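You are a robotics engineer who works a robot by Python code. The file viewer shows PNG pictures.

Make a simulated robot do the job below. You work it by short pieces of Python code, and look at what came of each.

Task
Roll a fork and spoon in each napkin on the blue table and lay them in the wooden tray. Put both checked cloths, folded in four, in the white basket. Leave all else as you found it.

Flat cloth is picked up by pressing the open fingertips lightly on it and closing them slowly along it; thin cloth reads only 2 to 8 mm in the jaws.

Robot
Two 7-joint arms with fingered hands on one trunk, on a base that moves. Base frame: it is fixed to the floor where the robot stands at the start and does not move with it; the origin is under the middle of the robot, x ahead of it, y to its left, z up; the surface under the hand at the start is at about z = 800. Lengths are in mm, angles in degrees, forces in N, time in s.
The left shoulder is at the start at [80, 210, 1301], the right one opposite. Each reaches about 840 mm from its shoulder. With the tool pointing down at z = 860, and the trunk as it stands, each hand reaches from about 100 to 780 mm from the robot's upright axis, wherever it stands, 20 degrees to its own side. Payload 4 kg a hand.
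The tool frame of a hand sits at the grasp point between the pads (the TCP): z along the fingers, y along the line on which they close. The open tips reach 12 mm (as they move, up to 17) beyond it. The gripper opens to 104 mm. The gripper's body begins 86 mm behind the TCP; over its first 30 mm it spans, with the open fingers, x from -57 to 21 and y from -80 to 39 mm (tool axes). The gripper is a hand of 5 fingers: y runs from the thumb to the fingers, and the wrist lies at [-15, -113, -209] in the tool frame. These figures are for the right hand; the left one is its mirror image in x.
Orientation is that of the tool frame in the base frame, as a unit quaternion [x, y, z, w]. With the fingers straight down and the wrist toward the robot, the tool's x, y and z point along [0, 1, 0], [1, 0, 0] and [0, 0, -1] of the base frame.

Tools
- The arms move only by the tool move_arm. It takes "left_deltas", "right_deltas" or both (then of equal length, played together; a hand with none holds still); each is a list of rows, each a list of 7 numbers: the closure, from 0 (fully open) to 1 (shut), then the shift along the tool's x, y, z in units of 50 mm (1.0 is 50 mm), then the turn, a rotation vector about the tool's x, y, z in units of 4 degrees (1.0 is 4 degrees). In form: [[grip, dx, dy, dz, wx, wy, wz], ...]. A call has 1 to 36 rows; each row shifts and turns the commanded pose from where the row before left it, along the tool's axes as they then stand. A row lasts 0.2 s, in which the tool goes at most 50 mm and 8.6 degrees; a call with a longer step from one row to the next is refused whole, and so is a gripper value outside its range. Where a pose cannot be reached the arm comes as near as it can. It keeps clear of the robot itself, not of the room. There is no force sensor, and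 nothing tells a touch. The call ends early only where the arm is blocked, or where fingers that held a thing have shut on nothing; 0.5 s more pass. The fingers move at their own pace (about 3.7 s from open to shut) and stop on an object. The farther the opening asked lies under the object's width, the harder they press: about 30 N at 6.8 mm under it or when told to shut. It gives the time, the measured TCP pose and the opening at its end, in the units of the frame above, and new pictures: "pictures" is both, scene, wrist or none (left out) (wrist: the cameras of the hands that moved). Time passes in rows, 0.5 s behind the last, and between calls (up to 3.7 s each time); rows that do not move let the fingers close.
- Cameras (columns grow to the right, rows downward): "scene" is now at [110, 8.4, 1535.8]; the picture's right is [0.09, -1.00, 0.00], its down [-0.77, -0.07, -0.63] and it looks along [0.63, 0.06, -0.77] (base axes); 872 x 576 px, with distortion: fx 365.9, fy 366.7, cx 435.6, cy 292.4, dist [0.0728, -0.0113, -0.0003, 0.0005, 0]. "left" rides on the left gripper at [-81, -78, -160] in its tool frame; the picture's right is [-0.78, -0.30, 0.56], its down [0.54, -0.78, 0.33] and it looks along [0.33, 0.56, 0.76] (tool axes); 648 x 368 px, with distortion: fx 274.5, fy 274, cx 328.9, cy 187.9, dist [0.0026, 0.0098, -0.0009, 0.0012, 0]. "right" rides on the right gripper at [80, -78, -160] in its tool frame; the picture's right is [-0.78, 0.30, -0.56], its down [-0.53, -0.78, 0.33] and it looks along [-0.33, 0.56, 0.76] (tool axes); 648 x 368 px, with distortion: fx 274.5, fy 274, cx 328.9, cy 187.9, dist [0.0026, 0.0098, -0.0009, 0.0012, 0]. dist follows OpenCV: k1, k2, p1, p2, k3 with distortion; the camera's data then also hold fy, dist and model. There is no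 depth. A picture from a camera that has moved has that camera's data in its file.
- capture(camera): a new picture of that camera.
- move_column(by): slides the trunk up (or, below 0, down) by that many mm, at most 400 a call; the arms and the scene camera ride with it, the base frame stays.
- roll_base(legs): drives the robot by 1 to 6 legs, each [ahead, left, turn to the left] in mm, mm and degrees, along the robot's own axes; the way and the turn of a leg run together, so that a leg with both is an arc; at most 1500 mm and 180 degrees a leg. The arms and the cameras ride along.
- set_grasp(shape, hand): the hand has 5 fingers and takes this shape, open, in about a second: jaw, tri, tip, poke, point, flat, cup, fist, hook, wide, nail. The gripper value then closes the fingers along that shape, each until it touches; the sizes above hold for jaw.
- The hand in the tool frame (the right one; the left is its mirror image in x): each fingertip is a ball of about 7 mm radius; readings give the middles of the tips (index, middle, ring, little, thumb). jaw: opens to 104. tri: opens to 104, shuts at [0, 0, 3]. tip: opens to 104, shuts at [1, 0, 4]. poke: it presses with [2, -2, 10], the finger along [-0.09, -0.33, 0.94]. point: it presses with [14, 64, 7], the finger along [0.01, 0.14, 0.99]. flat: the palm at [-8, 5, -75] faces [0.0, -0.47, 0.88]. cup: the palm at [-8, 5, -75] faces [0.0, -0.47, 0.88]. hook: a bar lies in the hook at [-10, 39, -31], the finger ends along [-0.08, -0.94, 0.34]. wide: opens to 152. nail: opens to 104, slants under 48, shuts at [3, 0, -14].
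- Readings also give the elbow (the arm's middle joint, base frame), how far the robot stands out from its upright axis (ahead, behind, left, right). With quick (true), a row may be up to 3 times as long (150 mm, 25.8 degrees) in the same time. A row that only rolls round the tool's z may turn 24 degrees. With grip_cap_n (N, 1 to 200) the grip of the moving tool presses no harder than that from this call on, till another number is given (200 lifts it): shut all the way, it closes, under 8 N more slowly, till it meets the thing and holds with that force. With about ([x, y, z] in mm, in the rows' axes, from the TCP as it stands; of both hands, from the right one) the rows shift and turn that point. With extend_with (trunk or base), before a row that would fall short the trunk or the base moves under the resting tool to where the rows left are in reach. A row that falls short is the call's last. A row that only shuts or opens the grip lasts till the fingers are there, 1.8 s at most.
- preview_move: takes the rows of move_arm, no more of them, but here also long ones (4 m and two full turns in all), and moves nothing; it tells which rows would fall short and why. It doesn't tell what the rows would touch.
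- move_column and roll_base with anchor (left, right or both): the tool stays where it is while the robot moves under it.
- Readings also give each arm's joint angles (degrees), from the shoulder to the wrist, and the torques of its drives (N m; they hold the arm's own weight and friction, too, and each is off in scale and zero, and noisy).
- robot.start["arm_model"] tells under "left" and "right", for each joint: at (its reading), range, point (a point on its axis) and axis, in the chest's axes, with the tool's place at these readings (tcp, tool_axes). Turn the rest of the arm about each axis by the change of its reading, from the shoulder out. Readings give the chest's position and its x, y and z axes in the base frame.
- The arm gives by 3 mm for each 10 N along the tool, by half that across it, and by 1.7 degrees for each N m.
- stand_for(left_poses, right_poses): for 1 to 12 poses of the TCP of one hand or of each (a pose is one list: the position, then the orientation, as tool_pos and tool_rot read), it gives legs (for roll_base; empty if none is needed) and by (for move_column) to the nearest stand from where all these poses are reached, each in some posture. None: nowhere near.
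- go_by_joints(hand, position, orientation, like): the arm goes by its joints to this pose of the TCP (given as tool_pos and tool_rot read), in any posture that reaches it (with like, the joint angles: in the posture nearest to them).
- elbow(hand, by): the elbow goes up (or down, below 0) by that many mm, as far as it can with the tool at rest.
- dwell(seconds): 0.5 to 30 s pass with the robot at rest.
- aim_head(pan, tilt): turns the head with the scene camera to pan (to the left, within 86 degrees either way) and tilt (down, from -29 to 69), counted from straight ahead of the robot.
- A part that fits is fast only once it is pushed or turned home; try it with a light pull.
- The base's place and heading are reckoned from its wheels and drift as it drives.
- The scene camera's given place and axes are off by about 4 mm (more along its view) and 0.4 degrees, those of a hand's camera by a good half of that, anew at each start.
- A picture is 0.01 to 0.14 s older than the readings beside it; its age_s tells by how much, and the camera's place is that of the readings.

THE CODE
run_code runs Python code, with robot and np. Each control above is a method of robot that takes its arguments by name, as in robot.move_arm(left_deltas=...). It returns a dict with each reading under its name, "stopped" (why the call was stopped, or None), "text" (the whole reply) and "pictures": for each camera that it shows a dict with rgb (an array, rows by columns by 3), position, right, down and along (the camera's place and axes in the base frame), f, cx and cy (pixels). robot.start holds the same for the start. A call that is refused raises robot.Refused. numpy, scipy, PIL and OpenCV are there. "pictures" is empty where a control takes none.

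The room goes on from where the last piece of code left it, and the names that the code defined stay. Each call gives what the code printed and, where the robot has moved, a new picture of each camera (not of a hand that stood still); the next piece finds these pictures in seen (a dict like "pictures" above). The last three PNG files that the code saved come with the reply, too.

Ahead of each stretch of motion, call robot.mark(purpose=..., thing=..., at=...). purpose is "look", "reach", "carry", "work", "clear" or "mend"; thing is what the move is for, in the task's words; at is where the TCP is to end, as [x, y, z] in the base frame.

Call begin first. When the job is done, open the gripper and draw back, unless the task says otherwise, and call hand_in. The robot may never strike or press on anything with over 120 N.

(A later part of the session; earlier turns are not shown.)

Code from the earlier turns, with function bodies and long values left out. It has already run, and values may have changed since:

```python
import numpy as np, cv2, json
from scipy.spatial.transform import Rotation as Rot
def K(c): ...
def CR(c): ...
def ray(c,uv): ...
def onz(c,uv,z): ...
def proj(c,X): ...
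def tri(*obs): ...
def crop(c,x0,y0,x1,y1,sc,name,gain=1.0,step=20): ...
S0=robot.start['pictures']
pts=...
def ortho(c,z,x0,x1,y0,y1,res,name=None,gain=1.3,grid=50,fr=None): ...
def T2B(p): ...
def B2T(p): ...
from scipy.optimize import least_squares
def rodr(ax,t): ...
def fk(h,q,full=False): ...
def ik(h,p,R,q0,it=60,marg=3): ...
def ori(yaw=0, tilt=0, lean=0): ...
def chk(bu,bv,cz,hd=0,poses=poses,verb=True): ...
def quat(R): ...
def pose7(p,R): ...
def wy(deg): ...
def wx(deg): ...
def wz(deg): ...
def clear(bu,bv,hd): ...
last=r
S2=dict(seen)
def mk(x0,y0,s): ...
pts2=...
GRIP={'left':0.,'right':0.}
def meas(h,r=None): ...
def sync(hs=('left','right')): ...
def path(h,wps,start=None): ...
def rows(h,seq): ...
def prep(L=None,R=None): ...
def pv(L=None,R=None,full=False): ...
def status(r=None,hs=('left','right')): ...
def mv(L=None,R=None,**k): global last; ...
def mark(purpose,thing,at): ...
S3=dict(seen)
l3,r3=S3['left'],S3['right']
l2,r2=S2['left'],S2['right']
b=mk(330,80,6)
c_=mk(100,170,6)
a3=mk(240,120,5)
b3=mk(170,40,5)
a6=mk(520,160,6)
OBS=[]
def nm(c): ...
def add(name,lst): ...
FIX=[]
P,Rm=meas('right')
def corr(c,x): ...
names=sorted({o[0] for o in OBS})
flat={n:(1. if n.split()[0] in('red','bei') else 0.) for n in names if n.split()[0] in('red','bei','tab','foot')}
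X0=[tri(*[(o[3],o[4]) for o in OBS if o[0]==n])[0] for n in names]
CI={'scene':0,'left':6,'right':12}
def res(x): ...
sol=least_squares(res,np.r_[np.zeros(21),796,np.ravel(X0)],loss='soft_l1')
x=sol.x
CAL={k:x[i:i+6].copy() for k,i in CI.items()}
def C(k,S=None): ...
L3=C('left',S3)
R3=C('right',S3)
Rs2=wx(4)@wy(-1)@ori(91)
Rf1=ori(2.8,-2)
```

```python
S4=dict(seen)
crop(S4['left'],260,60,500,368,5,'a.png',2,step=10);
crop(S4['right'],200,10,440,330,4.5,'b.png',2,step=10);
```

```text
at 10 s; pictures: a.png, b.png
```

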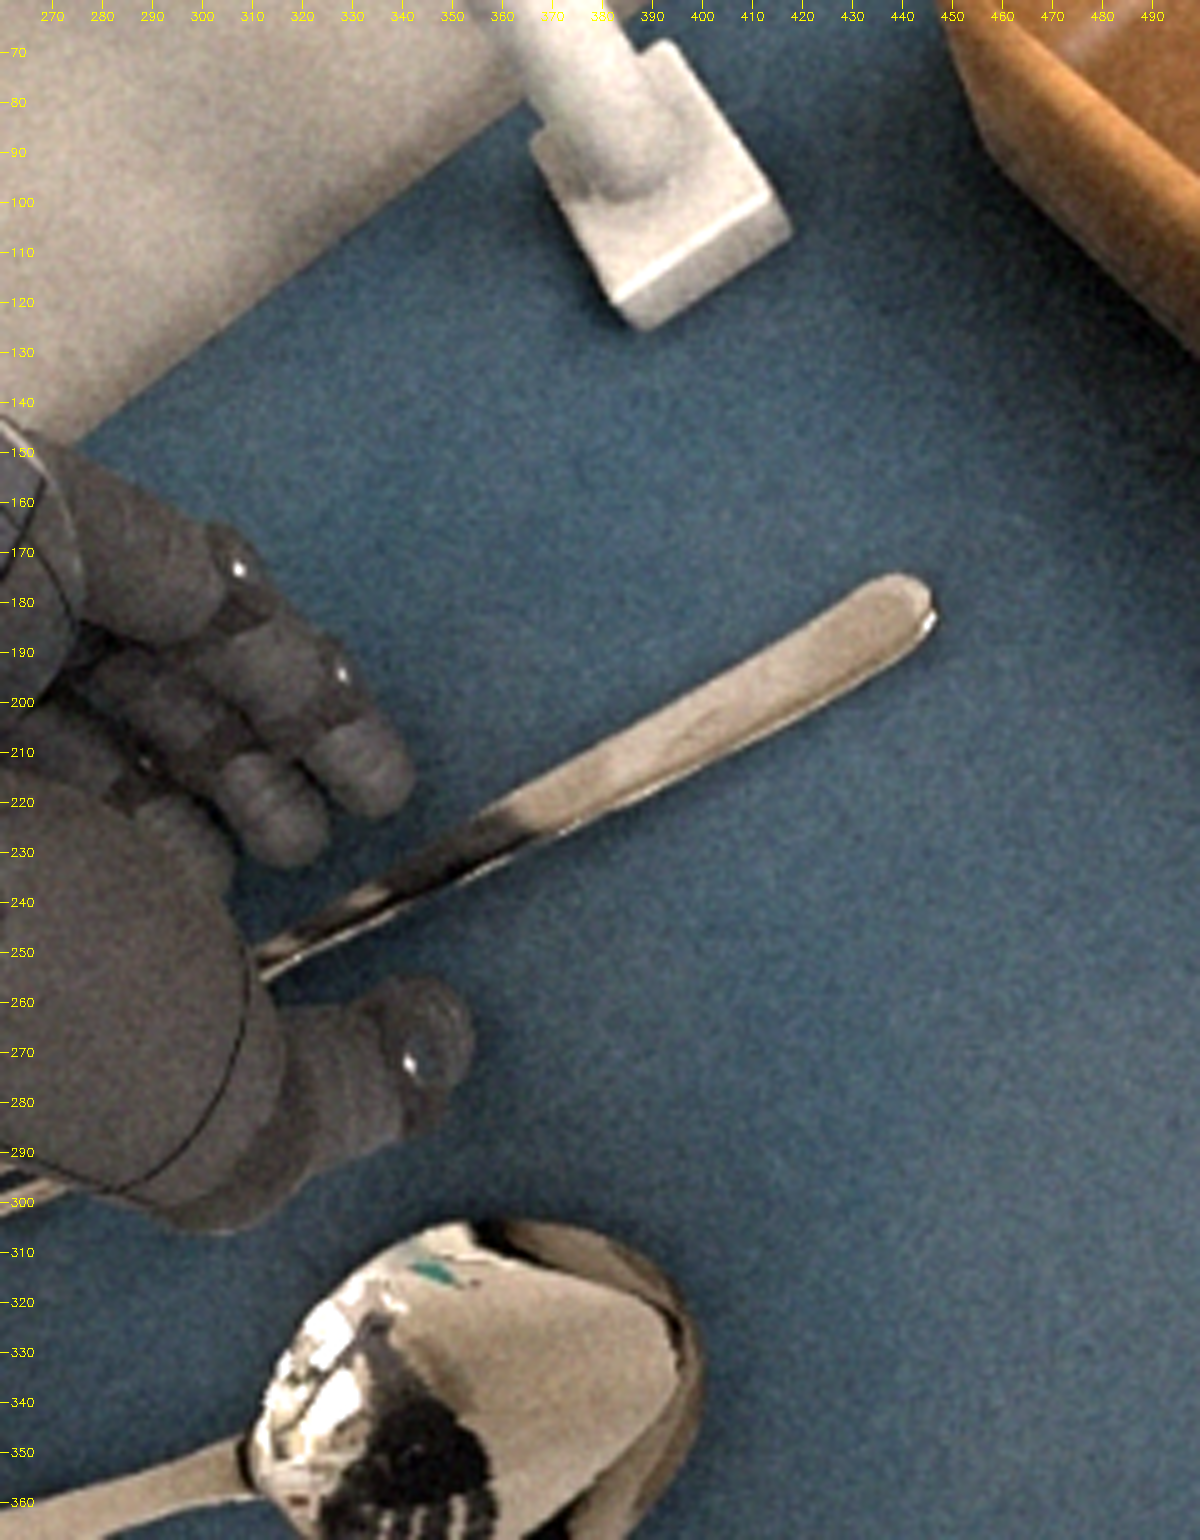

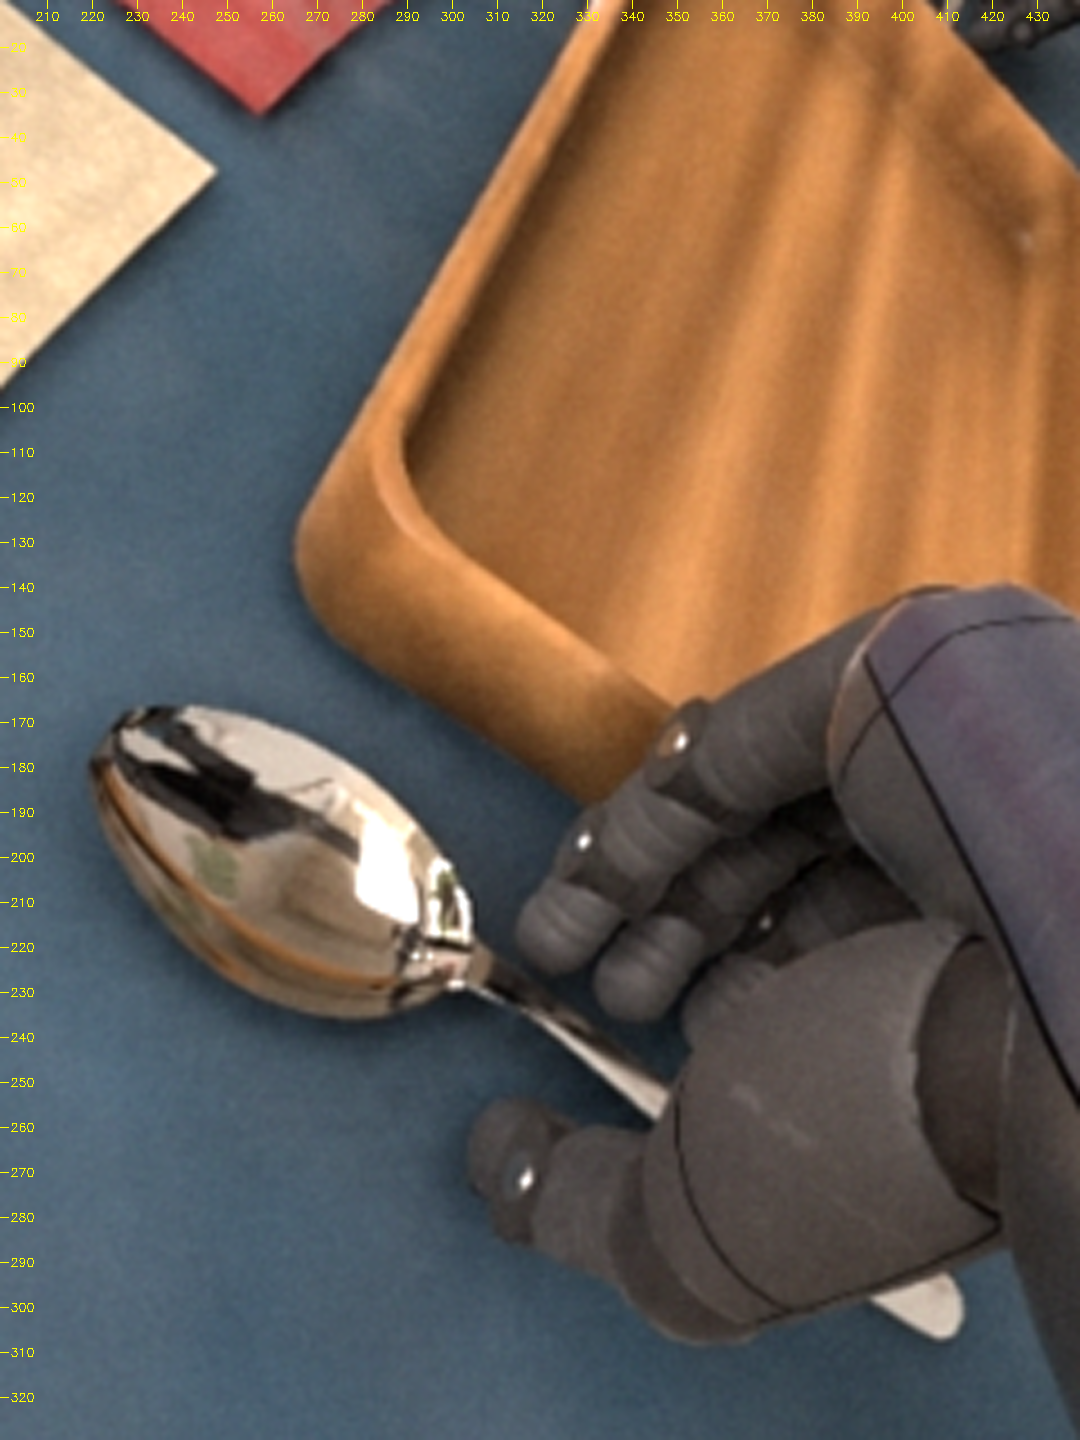

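```python
def nm(c):
    for sn,S in (('0',S0),('2',S2),('3',S3),('4',S4)):
        for k,v in S.items():
            if v is c: return sn,k
l4,r4=S4['left'],S4['right'];a4=mk(260,60,5);b4=mk(200,10,4.5)
add('fork1 end',[(l4,a4(930,592))]);add('spoon1 neck',[(l4,a4(245,1466))]);add('spoon1 tip',[(l4,a4(701,1330))])
add('foot bot',[(l4,a4(644,333))]);add('foot bot2',[(l4,a4(793,233))])
add('red FR',[(r4,b4(259,118))]);add('bei FL',[(r4,b4(219,171))]);add('spoon2 neck',[(r4,b4(485,972))]);add('spoon2 tip',[(r4,b4(100,742))]);add('spoon2 end',[(r4,b4(958,1330))])
X0=x[22:].copy()
sol=least_squares(res,x,loss='soft_l1')
x=sol.x;np.set_printoptions(precision=2)
print(x[:6],x[6:12],x[12:18],x[18:22],np.sqrt(np.mean(sol.fun**2)))
print('sd z',np.sqrt(np.linalg.inv(sol.jac.T@sol.jac)[21,21]))
np.set_printoptions(precision=1)
for n,p in zip(names,x[22:].reshape(-1,3)): print(n,B2T(p))
CAL={k:x[i:i+6].copy() for k,i in CI.items()}
for z in (806,809,812):
    print(z,B2T(onz(C('left'),a4(400,888),z)),B2T(onz(C('left',S3),a3(700,638),z)),'|',B2T(onz(C('right'),b4(570,1032),z)),B2T(onz(C('right',S3),b3(560,1045),z)))
```

```text
[-1.85 -0.48  3.41 -0.02 -0.13  0.33] [ 0.74  0.23 -3.84 -0.41 -0.06  0.08] [-0.87 -0.55 -0.44 -0.07  0.09  0.17] [ -3.22  -1.25   0.06 801.44] 0.7343765299077449
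sd z 1.2442485481618966
bei FL [705.8 132.2 802.4]
bei FR [ 704.1 -149.   802.5]
bei NL [423.3 135.7 802.4]
bei NR [ 422.6 -145.6  802.5]
foot bot [924.5 475.9 801.5]
foot bot2 [924.7 449.8 801.4]
fork1 end [859.  460.3 802.8]
fork1 neck [849.6 572.1 815.4]
fork1 tine [850.2 655.9 818.8]
fork2 end [ 762.4 -113.9  806.8]
fork2 neck [ 875.9 -107.1  815.1]
fork2 tine [ 960.2 -103.7  818.5]
red FL [706.4 434.  802.7]
red FR [704.  152.8 802.7]
red NL [425.7 436.9 802.2]
red NR [423.2 158.2 802.4]
spoon1 end [794.  709.2 803.4]
spoon1 neck [791.4 582.2 816.5]
spoon1 tip [788.5 519.8 815. ]
spoon2 end [942.7  10.5 796.9]
spoon2 neck [812.3   8.8 815.1]
spoon2 tip [748.7   6.  815.2]
tab FL [989.7 753.8 801.4]
806 [856.3 543.7 806. ] [856.3 546.2 806. ] | [834.4  13.6 806. ] [836.   12.1 806. ]
809 [854.8 542.1 809. ] [855.2 545.2 809. ] | [832.7  11.9 809. ] [834.7  11.  809. ]
812 [853.3 540.6 812. ] [854.2 544.1 812. ] | [831.1  10.1 812. ] [833.4   9.8 812. ]
at 10 s; pictures: none, as the robot has not moved
```

```python
r=mv([(1,[856,546,811.6],None,0.76),(1,None,None,1.0),(1,None,None,1.0)],[(1,[830.5,12,812.6],None,0.79),(1,None,None,1.0),(1,None,None,1.0)],grip_cap_n=10)
```

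```text
NOTE ["left joints allow a turn about the tool's z of: [50.0, -100.0]", "right joints allow a turn about the tool's z of: [220.0, -30.0]"]
t 12.4 stopped None chest [ 228.1  142.1 1185.6]
left pos [854.8 546.2 813.3] err [-1.2  0.2  1.7] rot err [ 0.2  0.2 -0.2] open 1.6 g 1.0
   q [ 46.  63. -79.  54.  58. -44.   6.] tau [-0.4 11.5  1.5  3.   0.   0.5 -0.1] elb [ 433.  580. 1047.]
   tips [[-5.7, 6.6, 5.0], [10.9, 4.4, 2.9], [27.9, 3.3, 1.3], [43.0, 1.6, -11.8], [-0.1, -13.0, 2.9]] low z [801.5 803.6 805.2 818.3 803. ]
right pos [829.7  10.2 812. ] err [-0.8 -1.8 -0.6] rot err [-0.  -0.1  0. ] open 0.0 g 1.0
   q [ 31.  61. -62.  42.  92. -79. -87.] tau [ 0.6 13.   3.7  4.1  0.9 -0.1  0.1] elb [ 548. -187. 1031.]
   tips [[6.5, 3.6, 4.1], [-10.7, 3.0, 2.8], [-28.4, 0.6, 0.1], [-43.3, 2.4, -12.7], [-0.2, -3.8, 2.4]] low z [801.  802.6 805.5 818.7 802.3]
at 12 s; pictures: scene, right, left
```

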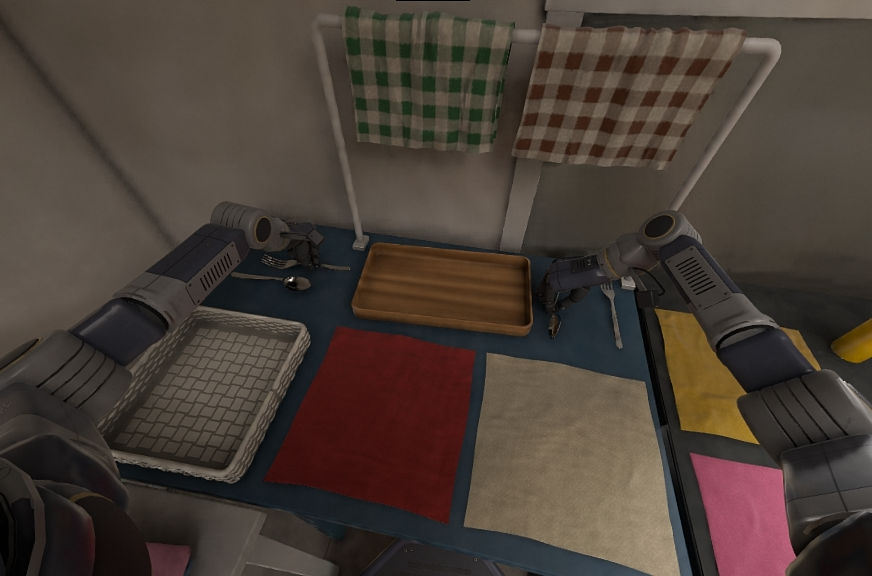

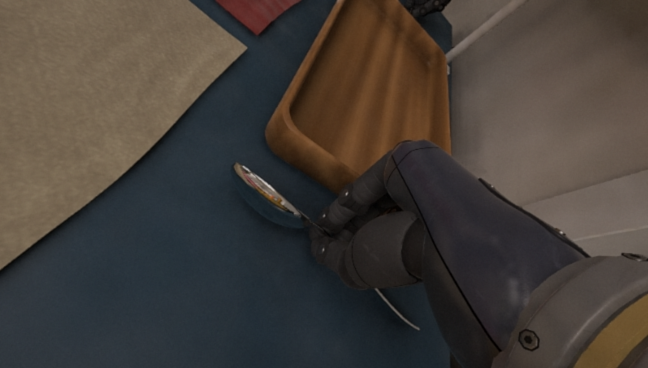

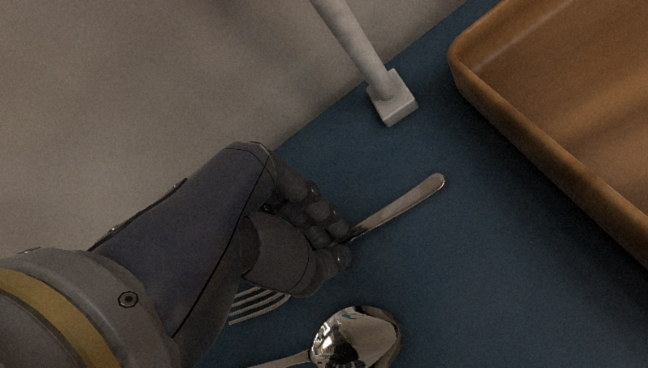

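```python
S5=dict(seen)
crop(S5['left'],200,150,460,368,5,'a.png',2.2,step=10);
crop(S5['right'],210,130,440,350,5,'b.png',2.2,step=10);
crop(S5['scene'],510,240,620,350,9,'c.png',2.2,step=10);
```

```text
at 12 s; pictures: a.png, b.png, c.png
```

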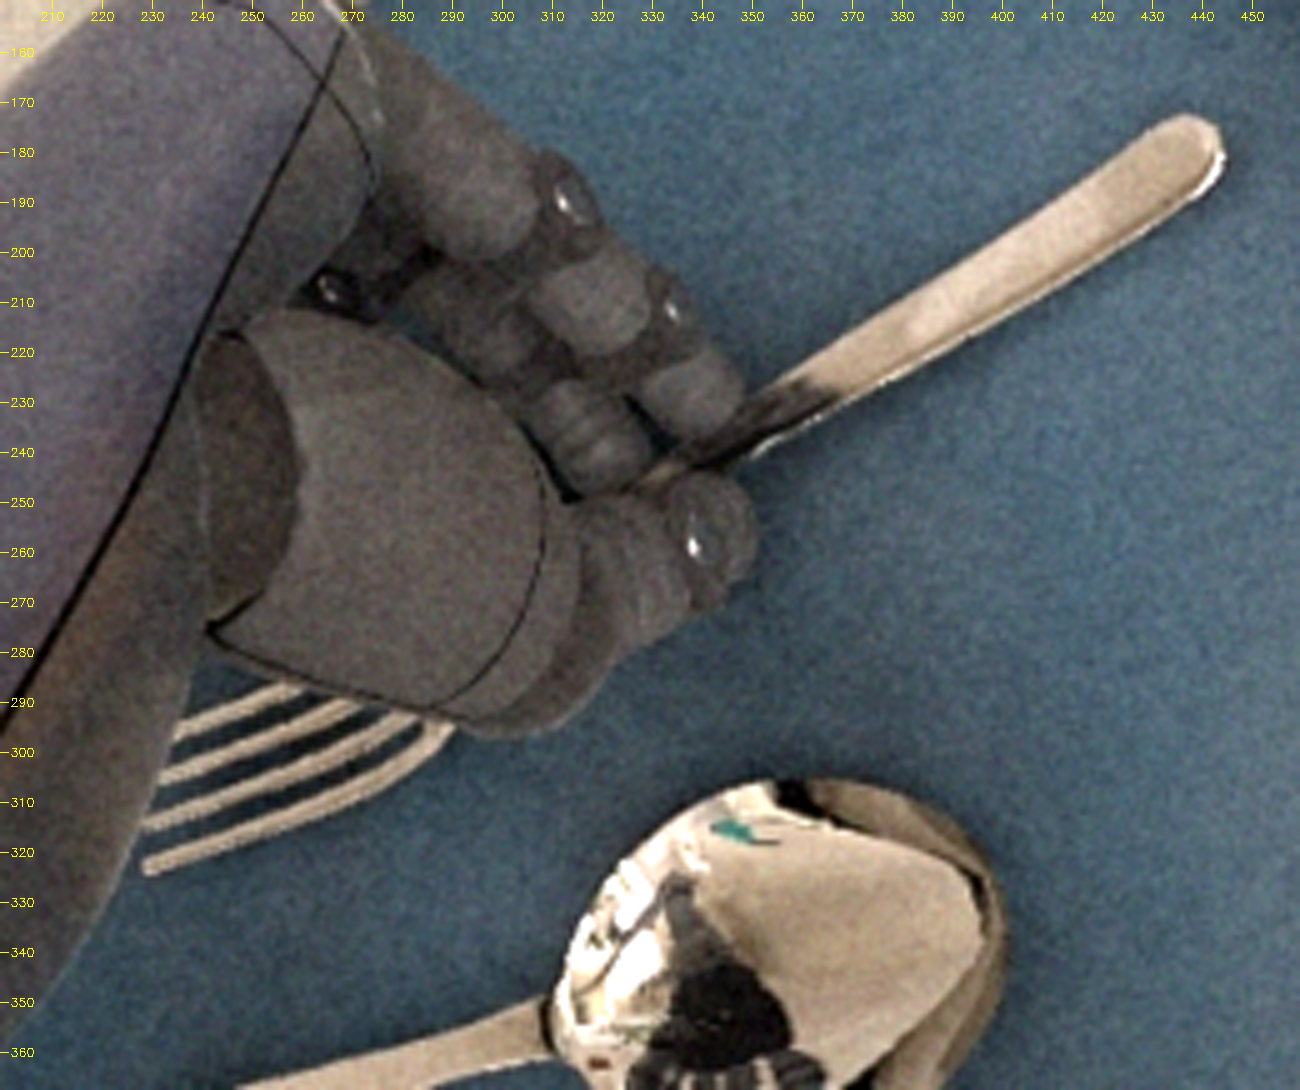

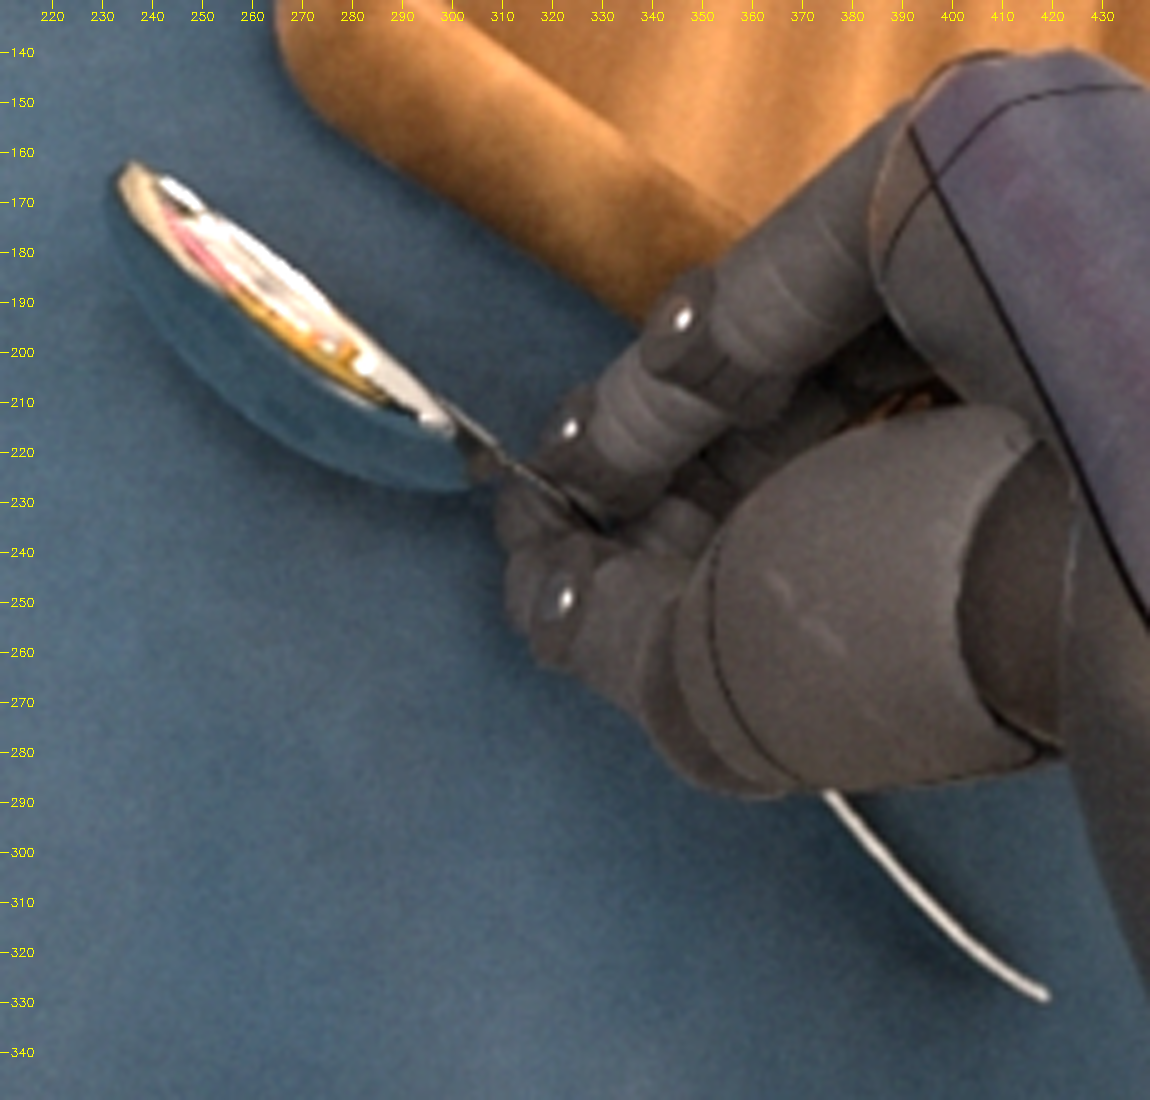

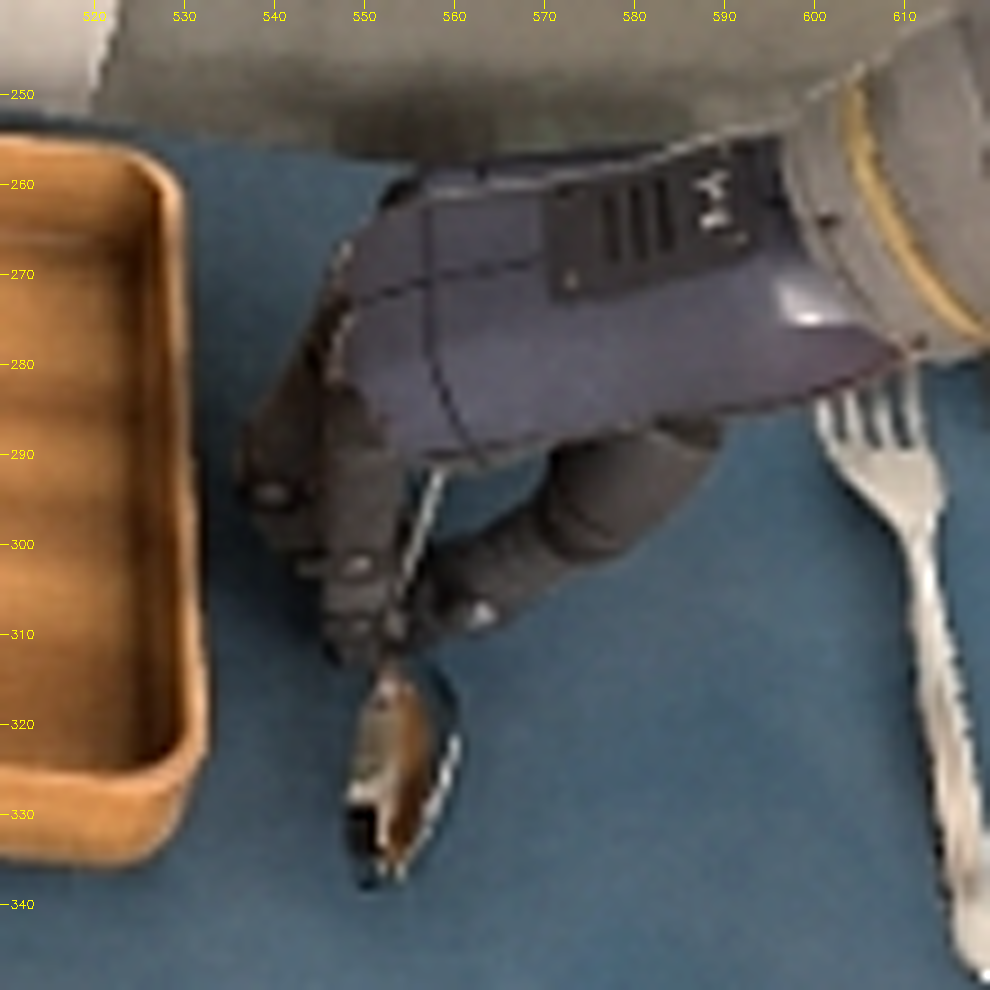

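```python
mark("carry","fork to the red napkin, spoon to the beige napkin",[850,546,880])
r=mv([(3,[856,546,832],None,1),(3,[850,544,885],None,1)],[(3,[830.5,10,833],None,1),(3,[826,8,875],None,1)])
```

```text
NOTE ["left joints allow a turn about the tool's z of: [60.0, -110.0]", "right joints allow a turn about the tool's z of: [230.0, -40.0]", 'stopped in row 6 (left hand): the held thing left the tool; the commanded pose is now the measured one']
t 14.3 stopped stopped in row 6 (left hand): the held thing left the tool; the commanded pose is now the measured one chest [ 228.5  142.3 1185.8]
left pos [848.8 544.7 884.3] err [-1.2  0.7 -0.7] rot err [ 0.2  0.2 -0. ] open 0.8 g 1.0
   q [ 50.  69. -77.  63.  59. -53.  10.] tau [-0.2 12.6  2.6  3.2 -0.1  0.9 -0.1] elb [ 428.  598. 1076.]
   tips [[-6.0, 3.0, 3.6], [11.2, 4.5, 3.1], [27.3, 2.4, -0.7], [42.7, 5.2, -12.2], [-0.1, -8.2, 1.4]] low z [873.8 874.4 878.2 889.8 875.6]
right pos [825.1   6.4 874.6] err [-0.9 -1.6 -0.4] rot err [-0.  -0.1  0. ] open 0.0 g 1.0
   q [ 35.  65. -62.  50.  93. -83. -79.] tau [ 0.5 12.3  4.5  4.1  1.   0.1  0. ] elb [ 548. -208. 1050.]
   tips [[5.6, 3.6, 4.0], [-10.7, 3.0, 2.8], [-26.9, -1.4, 0.1], [-43.3, 2.4, -12.7], [-0.2, -3.8, 2.4]] low z [863.7 865.2 867.9 881.3 864.9]
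STOPPED - resync
at 14 s; pictures: scene, right, left
```

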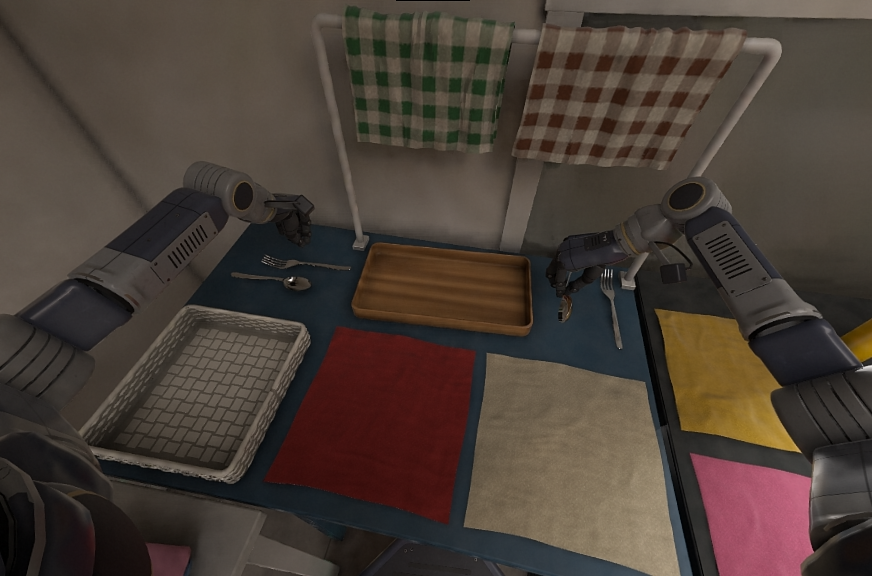

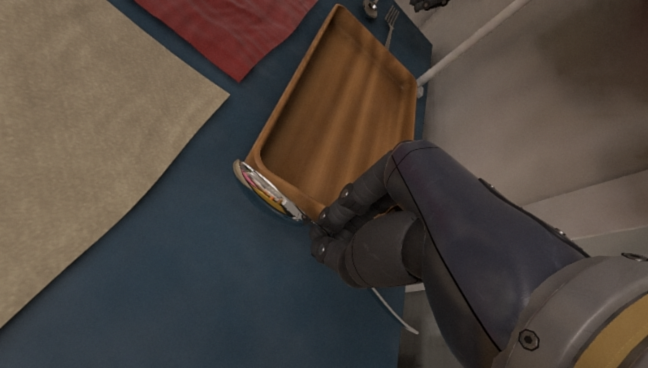

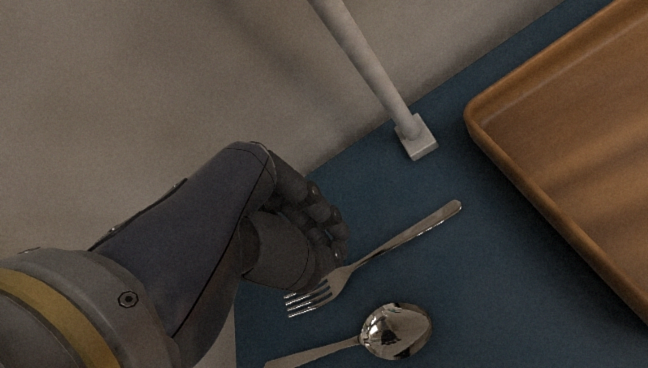

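```python
S6=dict(seen)
crop(S6['left'],250,160,490,368,5,'a.png',2.2,step=10);
crop(S6['right'],210,130,440,350,5,'b.png',2.2,step=10);
crop(S6['scene'],520,220,630,340,9,'c.png',2.2,step=10);
```

```text
at 14 s; pictures: a.png, b.png, c.png
```

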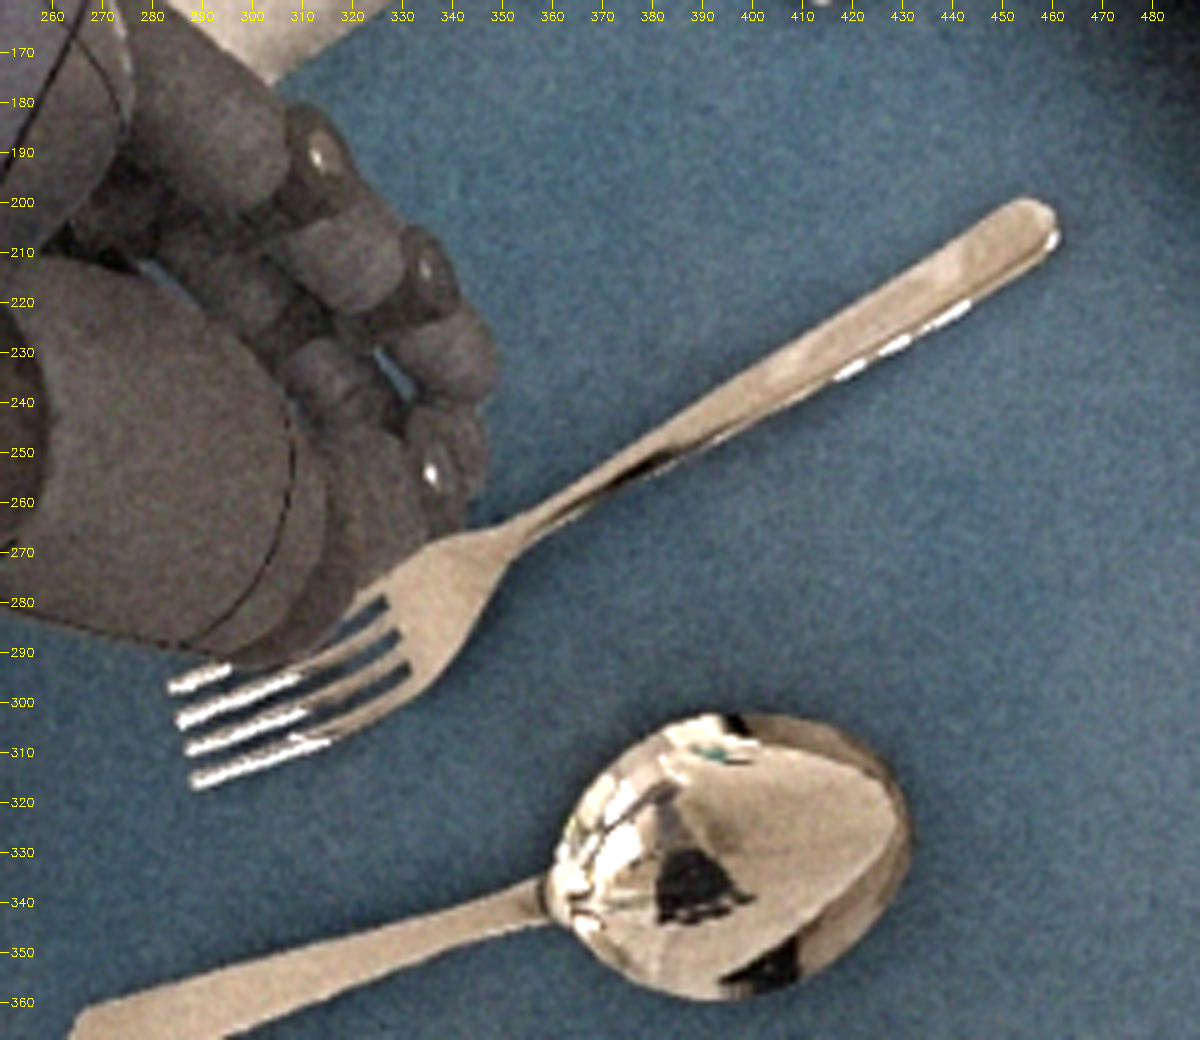

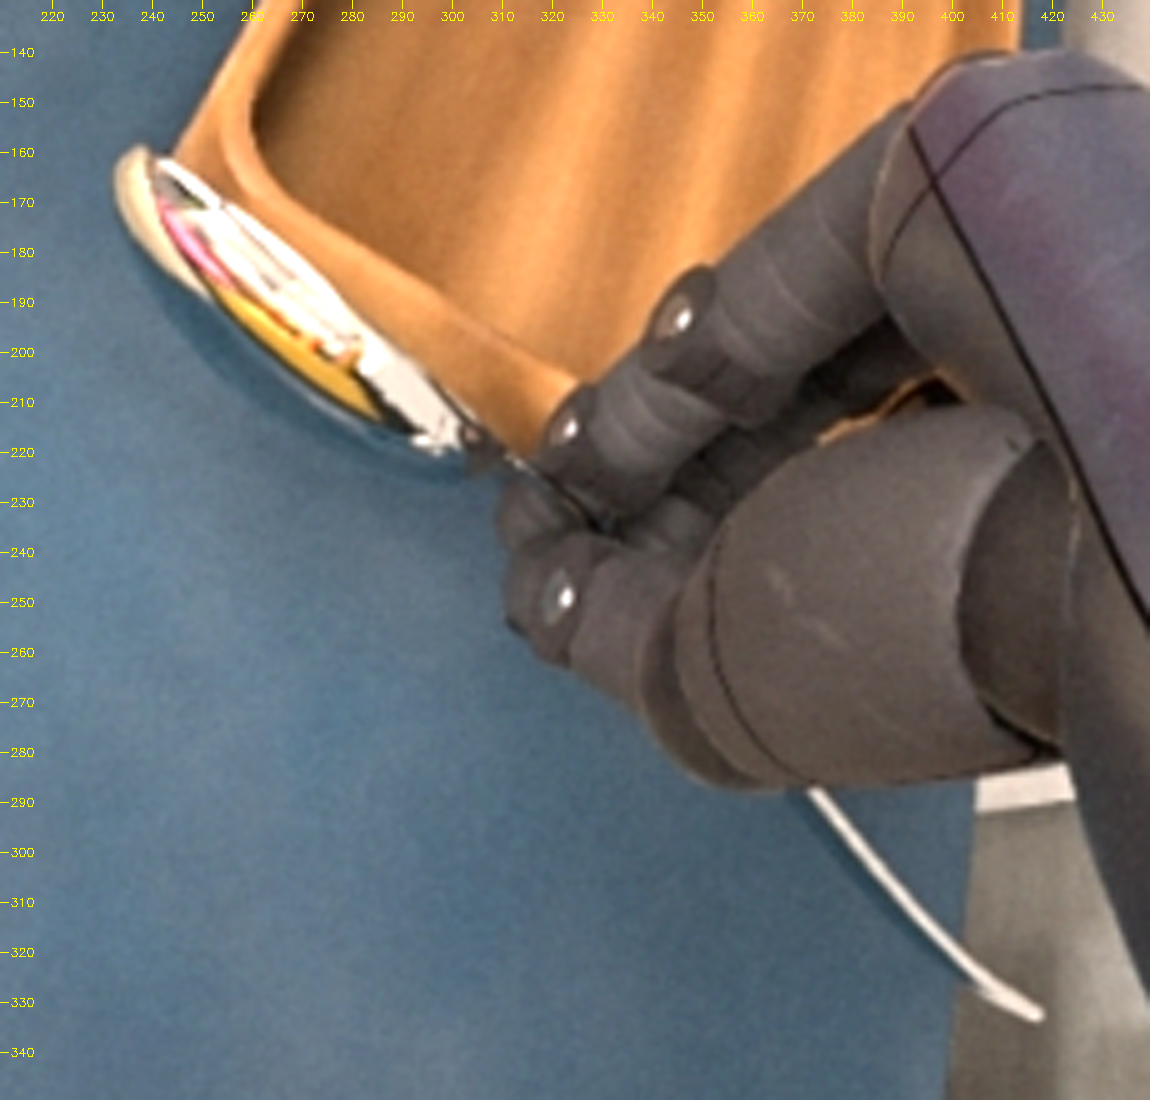

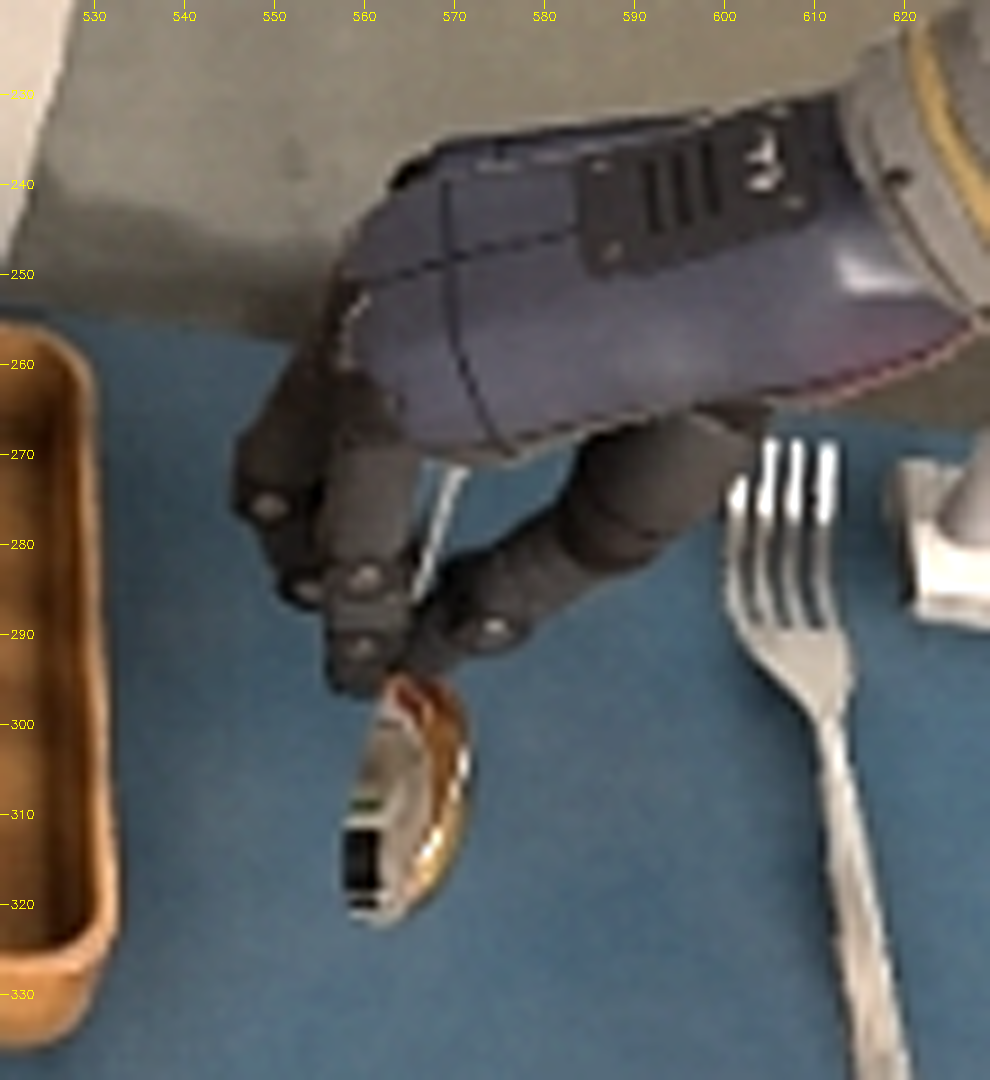

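```python
def intool(h,X,r=None):
    P,Rm=meas(h,r);return Rm.T@(X-P)
a6=mk(250,160,5);b6=mk(210,130,5);c6=mk(520,220,9)
Ls=C('left');Ss=C('scene');Rs=C('right')
e=B2T(onz(Ls,a6(1052,212),803));t=B2T(onz(Ls,a6(182,734),817));print(e,t)
def onplane(c,uv,p,n):
    d=B2T(ray(c,uv)[0]);P=B2T(c['position']);return P+d*((p-P)@n)/(d@n)
n=np.cross(t-e,[0,0,1]);n/=np.linalg.norm(n)
for q in [(950,282),(850,347),(750,408),(650,463),(600,491),(550,520),(520,536),(480,567),(395,642),(300,694)]: print(onplane(Ls,a6(*q),e,n))
X,er=tri((Rs,b6(130,150)),(Ss,c6(372,925)));print('tip',intool('right',B2T(X)),er)
X,er=tri((Rs,b6(490,445)),(Ss,c6(392,680)));print('neck',intool('right',B2T(X)),er)
d=B2T(ray(Rs,b6(1043,1018))[0]);P=B2T(Rs['position'])
for s in (210,220,230,240,250,260): print(s,intool('right',P+d*s),proj(Ss,T2B(P+d*s)))
```

```text
[863.9 460.  803. ] [841.5 653.9 817. ]
[861.6 480.3 801. ]
[859.2 500.9 800.3]
[856.8 522.1 801.3]
[854.4 542.9 804.8]
[853.1 553.6 806.4]
[851.8 564.8 807.6]
[851.1 571.2 808.9]
[849.8 582.5 806.6]
[846.5 611.2 797.4]
[843.8 634.5 801.2]
tip [80.1  9.9 -8.6] [0.8, 0.8]
neck [20.4  3.3 -9.2] [1.6, 1.6]
210 [-73.4 -34.4 -25.2] [[584.  257.2]]
220 [-80.7 -32.4 -18.8] [[581.4 256.6]]
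230 [-88.1 -30.3 -12.3] [[578.9 256. ]]
240 [-95.4 -28.2  -5.9] [[576.4 255.5]]
250 [-102.8  -26.1    0.6] [[574.  254.9]]
260 [-110.2  -24.1    7. ] [[571.7 254.3]]
at 14 s; pictures: none, as the robot has not moved
```

```python
mark("mend","fork: take it again with the nail pinch",[853,560,812])
r=robot.set_grasp(shape='nail',hand='left');last=r;GRIP['left']=0.;print(r['text'])
```

```text
time: 15.2
left_tool_pos: [959.7, 309.7, 884.1]
left_tool_rot: [0.777, 0.629, 0.011, 0.011]
left_opening: 93.4
left_shape: nail
left_fingertips: [[0.0, 52.7, 3.2], [8.4, -5.8, -44.3], [24.7, -8.4, -51.9], [35.9, -9.1, -59.0], [0.0, -57.7, 1.9]]
left_joint angles: [49.6, 69.4, -77.2, 63.0, 59.4, -53.0, 10.1]
left_joint torques: [-0.38, 13.26, 2.5, 2.96, -0.07, 0.9, -0.09]
left_elbow: [567.0, 469.0, 1076.0]
right_tool_pos: [799.4, -204.5, 874.4]
right_tool_rot: [0.12, 0.992, 0.033, 0.014]
right_opening: 0.0
right_shape: jaw
right_fingertips: [[5.6, 3.6, 4.0], [-10.7, 3.0, 2.8], [-26.9, -1.4, 0.1], [-43.3, 2.4, -12.7], [-0.2, -3.8, 2.4]]
right_joint angles: [35.1, 64.8, -62.4, 50.4, 93.3, -83.2, -79.3]
right_joint torques: [0.3, 12.61, 4.5, 4.14, 0.98, 0.1, 0.08]
right_elbow: [477.1, -341.0, 1050.0]
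trunk travel left (down, up): [-561.0, 279.0]
robot x, y, heading: [254.4, 81.3, -9.2]
stands out: [720.0, 270.0, 510.0, 450.0]
chest position: [257.3, 79.2, 1185.8]
chest axes: [[0.9869, -0.1615, -0.0033], [0.1615, 0.9869, -0.0003], [0.0033, -0.0003, 1.0]]
head pan, tilt: [5.4, 50.6]
at 15 s; pictures: scene, left
```

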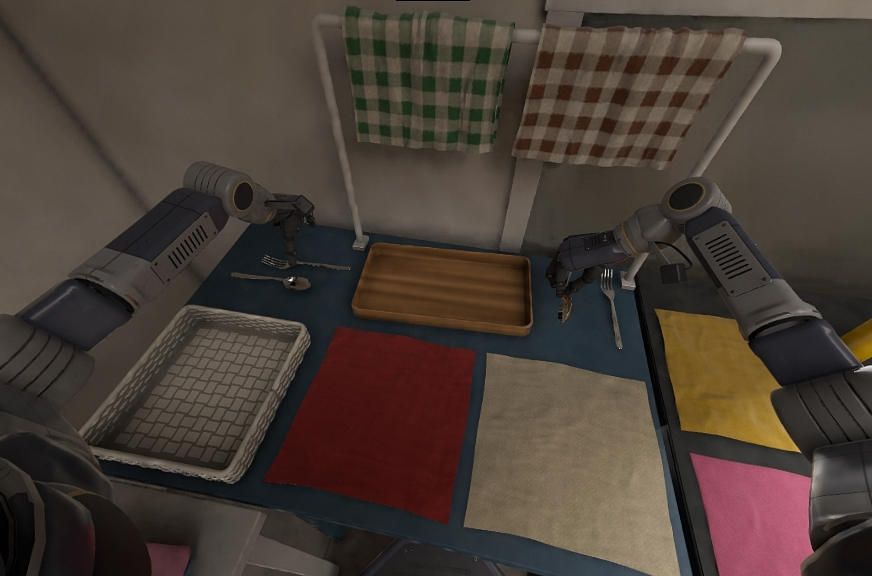

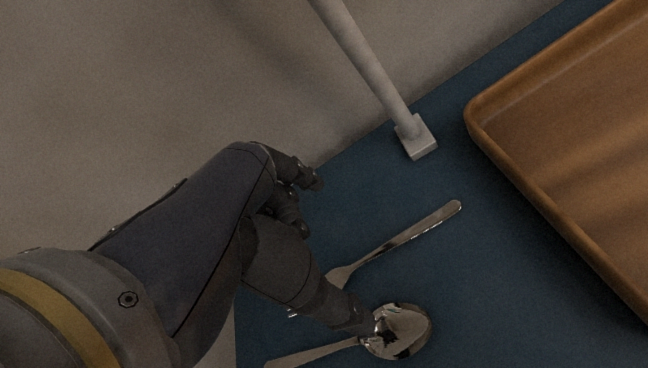

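```python
Rf1=ori(6.5,0)
r=mv([(8,[853,557,850],Rf1,0.83),(6,[854,560,824],None,0.83)],grip_cap_n=5)
crop(seen['left'],250,160,490,368,5,'a.png',2.2,step=10);
```

```text
NOTE ["left joints allow a turn about the tool's z of: [50.0, -90.0]"]
t 20.3 stopped None chest [ 228.5  142.3 1185.8]
left pos [854.1 560.  823.8] err [ 0.1 -0.  -0.2] rot err [-0.2 -0.1 -0.3] open 17.0 g 0.83
   q [ 46.  65. -77.  53.  57. -48.   9.] tau [-0.7 13.2  2.1  3.5 -0.1  0.9 -0. ] elb [ 436.  582. 1054.]
   tips [[-2.8, 15.7, -13.2], [9.2, -3.4, -46.6], [25.3, -7.2, -55.3], [35.8, -7.4, -61.8], [-2.1, -15.8, -14.2]] low z [830.  863.4 872.  878.4 831. ]
at 20 s; pictures: scene, left, a.png
```

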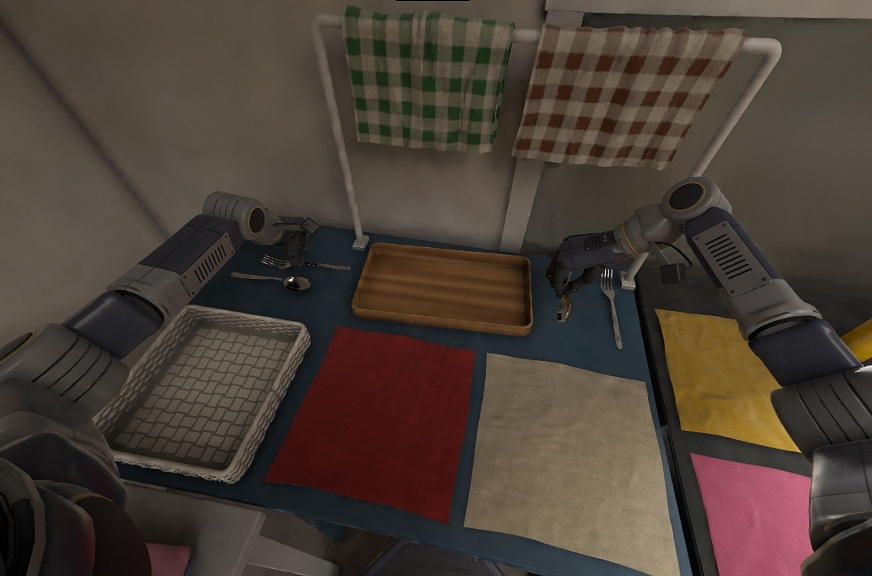

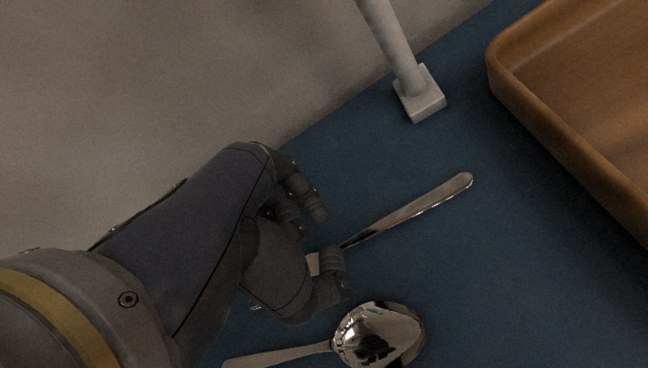

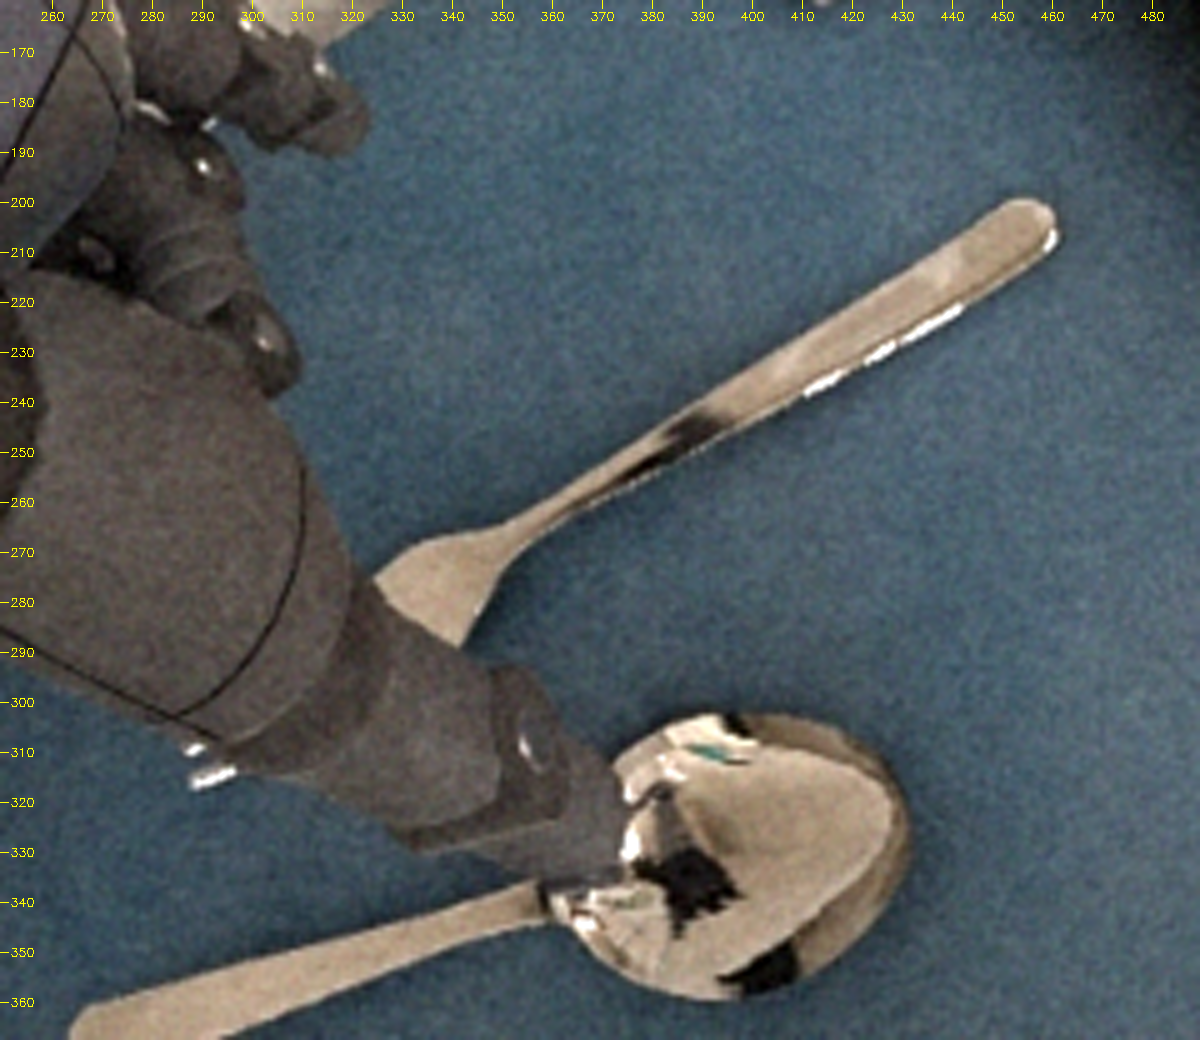

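```python
r=mv([(2,[853.5,562,803],None,0.83),(2,[853.5,562.5,793.5],None,0.83)])
crop(r['pictures']['left'],250,160,490,368,5,'a.png',2.2,step=10);
```

```text
NOTE ["left joints allow a turn about the tool's z of: [40.0, -90.0]"]
t 21.4 stopped None chest [ 228.5  142.2 1186. ]
left pos [853.7 561.9 794.1] err [ 0.2 -0.6  0.6] rot err [-0.2 -0.3 -0.3] open 17.3 g 0.83
   q [ 45.  63. -78.  50.  58. -43.   7.] tau [ 0.2 12.   1.5  3.5 -0.1  0.5 -0.1] elb [ 438.  575. 1045.]
   tips [[-2.9, 16.7, -13.9], [9.2, -3.4, -46.6], [25.3, -7.2, -55.3], [35.8, -7.4, -61.8], [-2.1, -15.8, -14.2]] low z [801.1 833.6 842.3 848.7 801.2]
Traceback (most recent call last):
  File "code27", line 3, in <module>
    crop(r['pictures']['left'],250,160,490,368,5,'a.png',2.2,step=10);
         ~~~~~~~~~~~~~^^^^^^^^
KeyError: 'left'
at 21 s; pictures: scene, left
```

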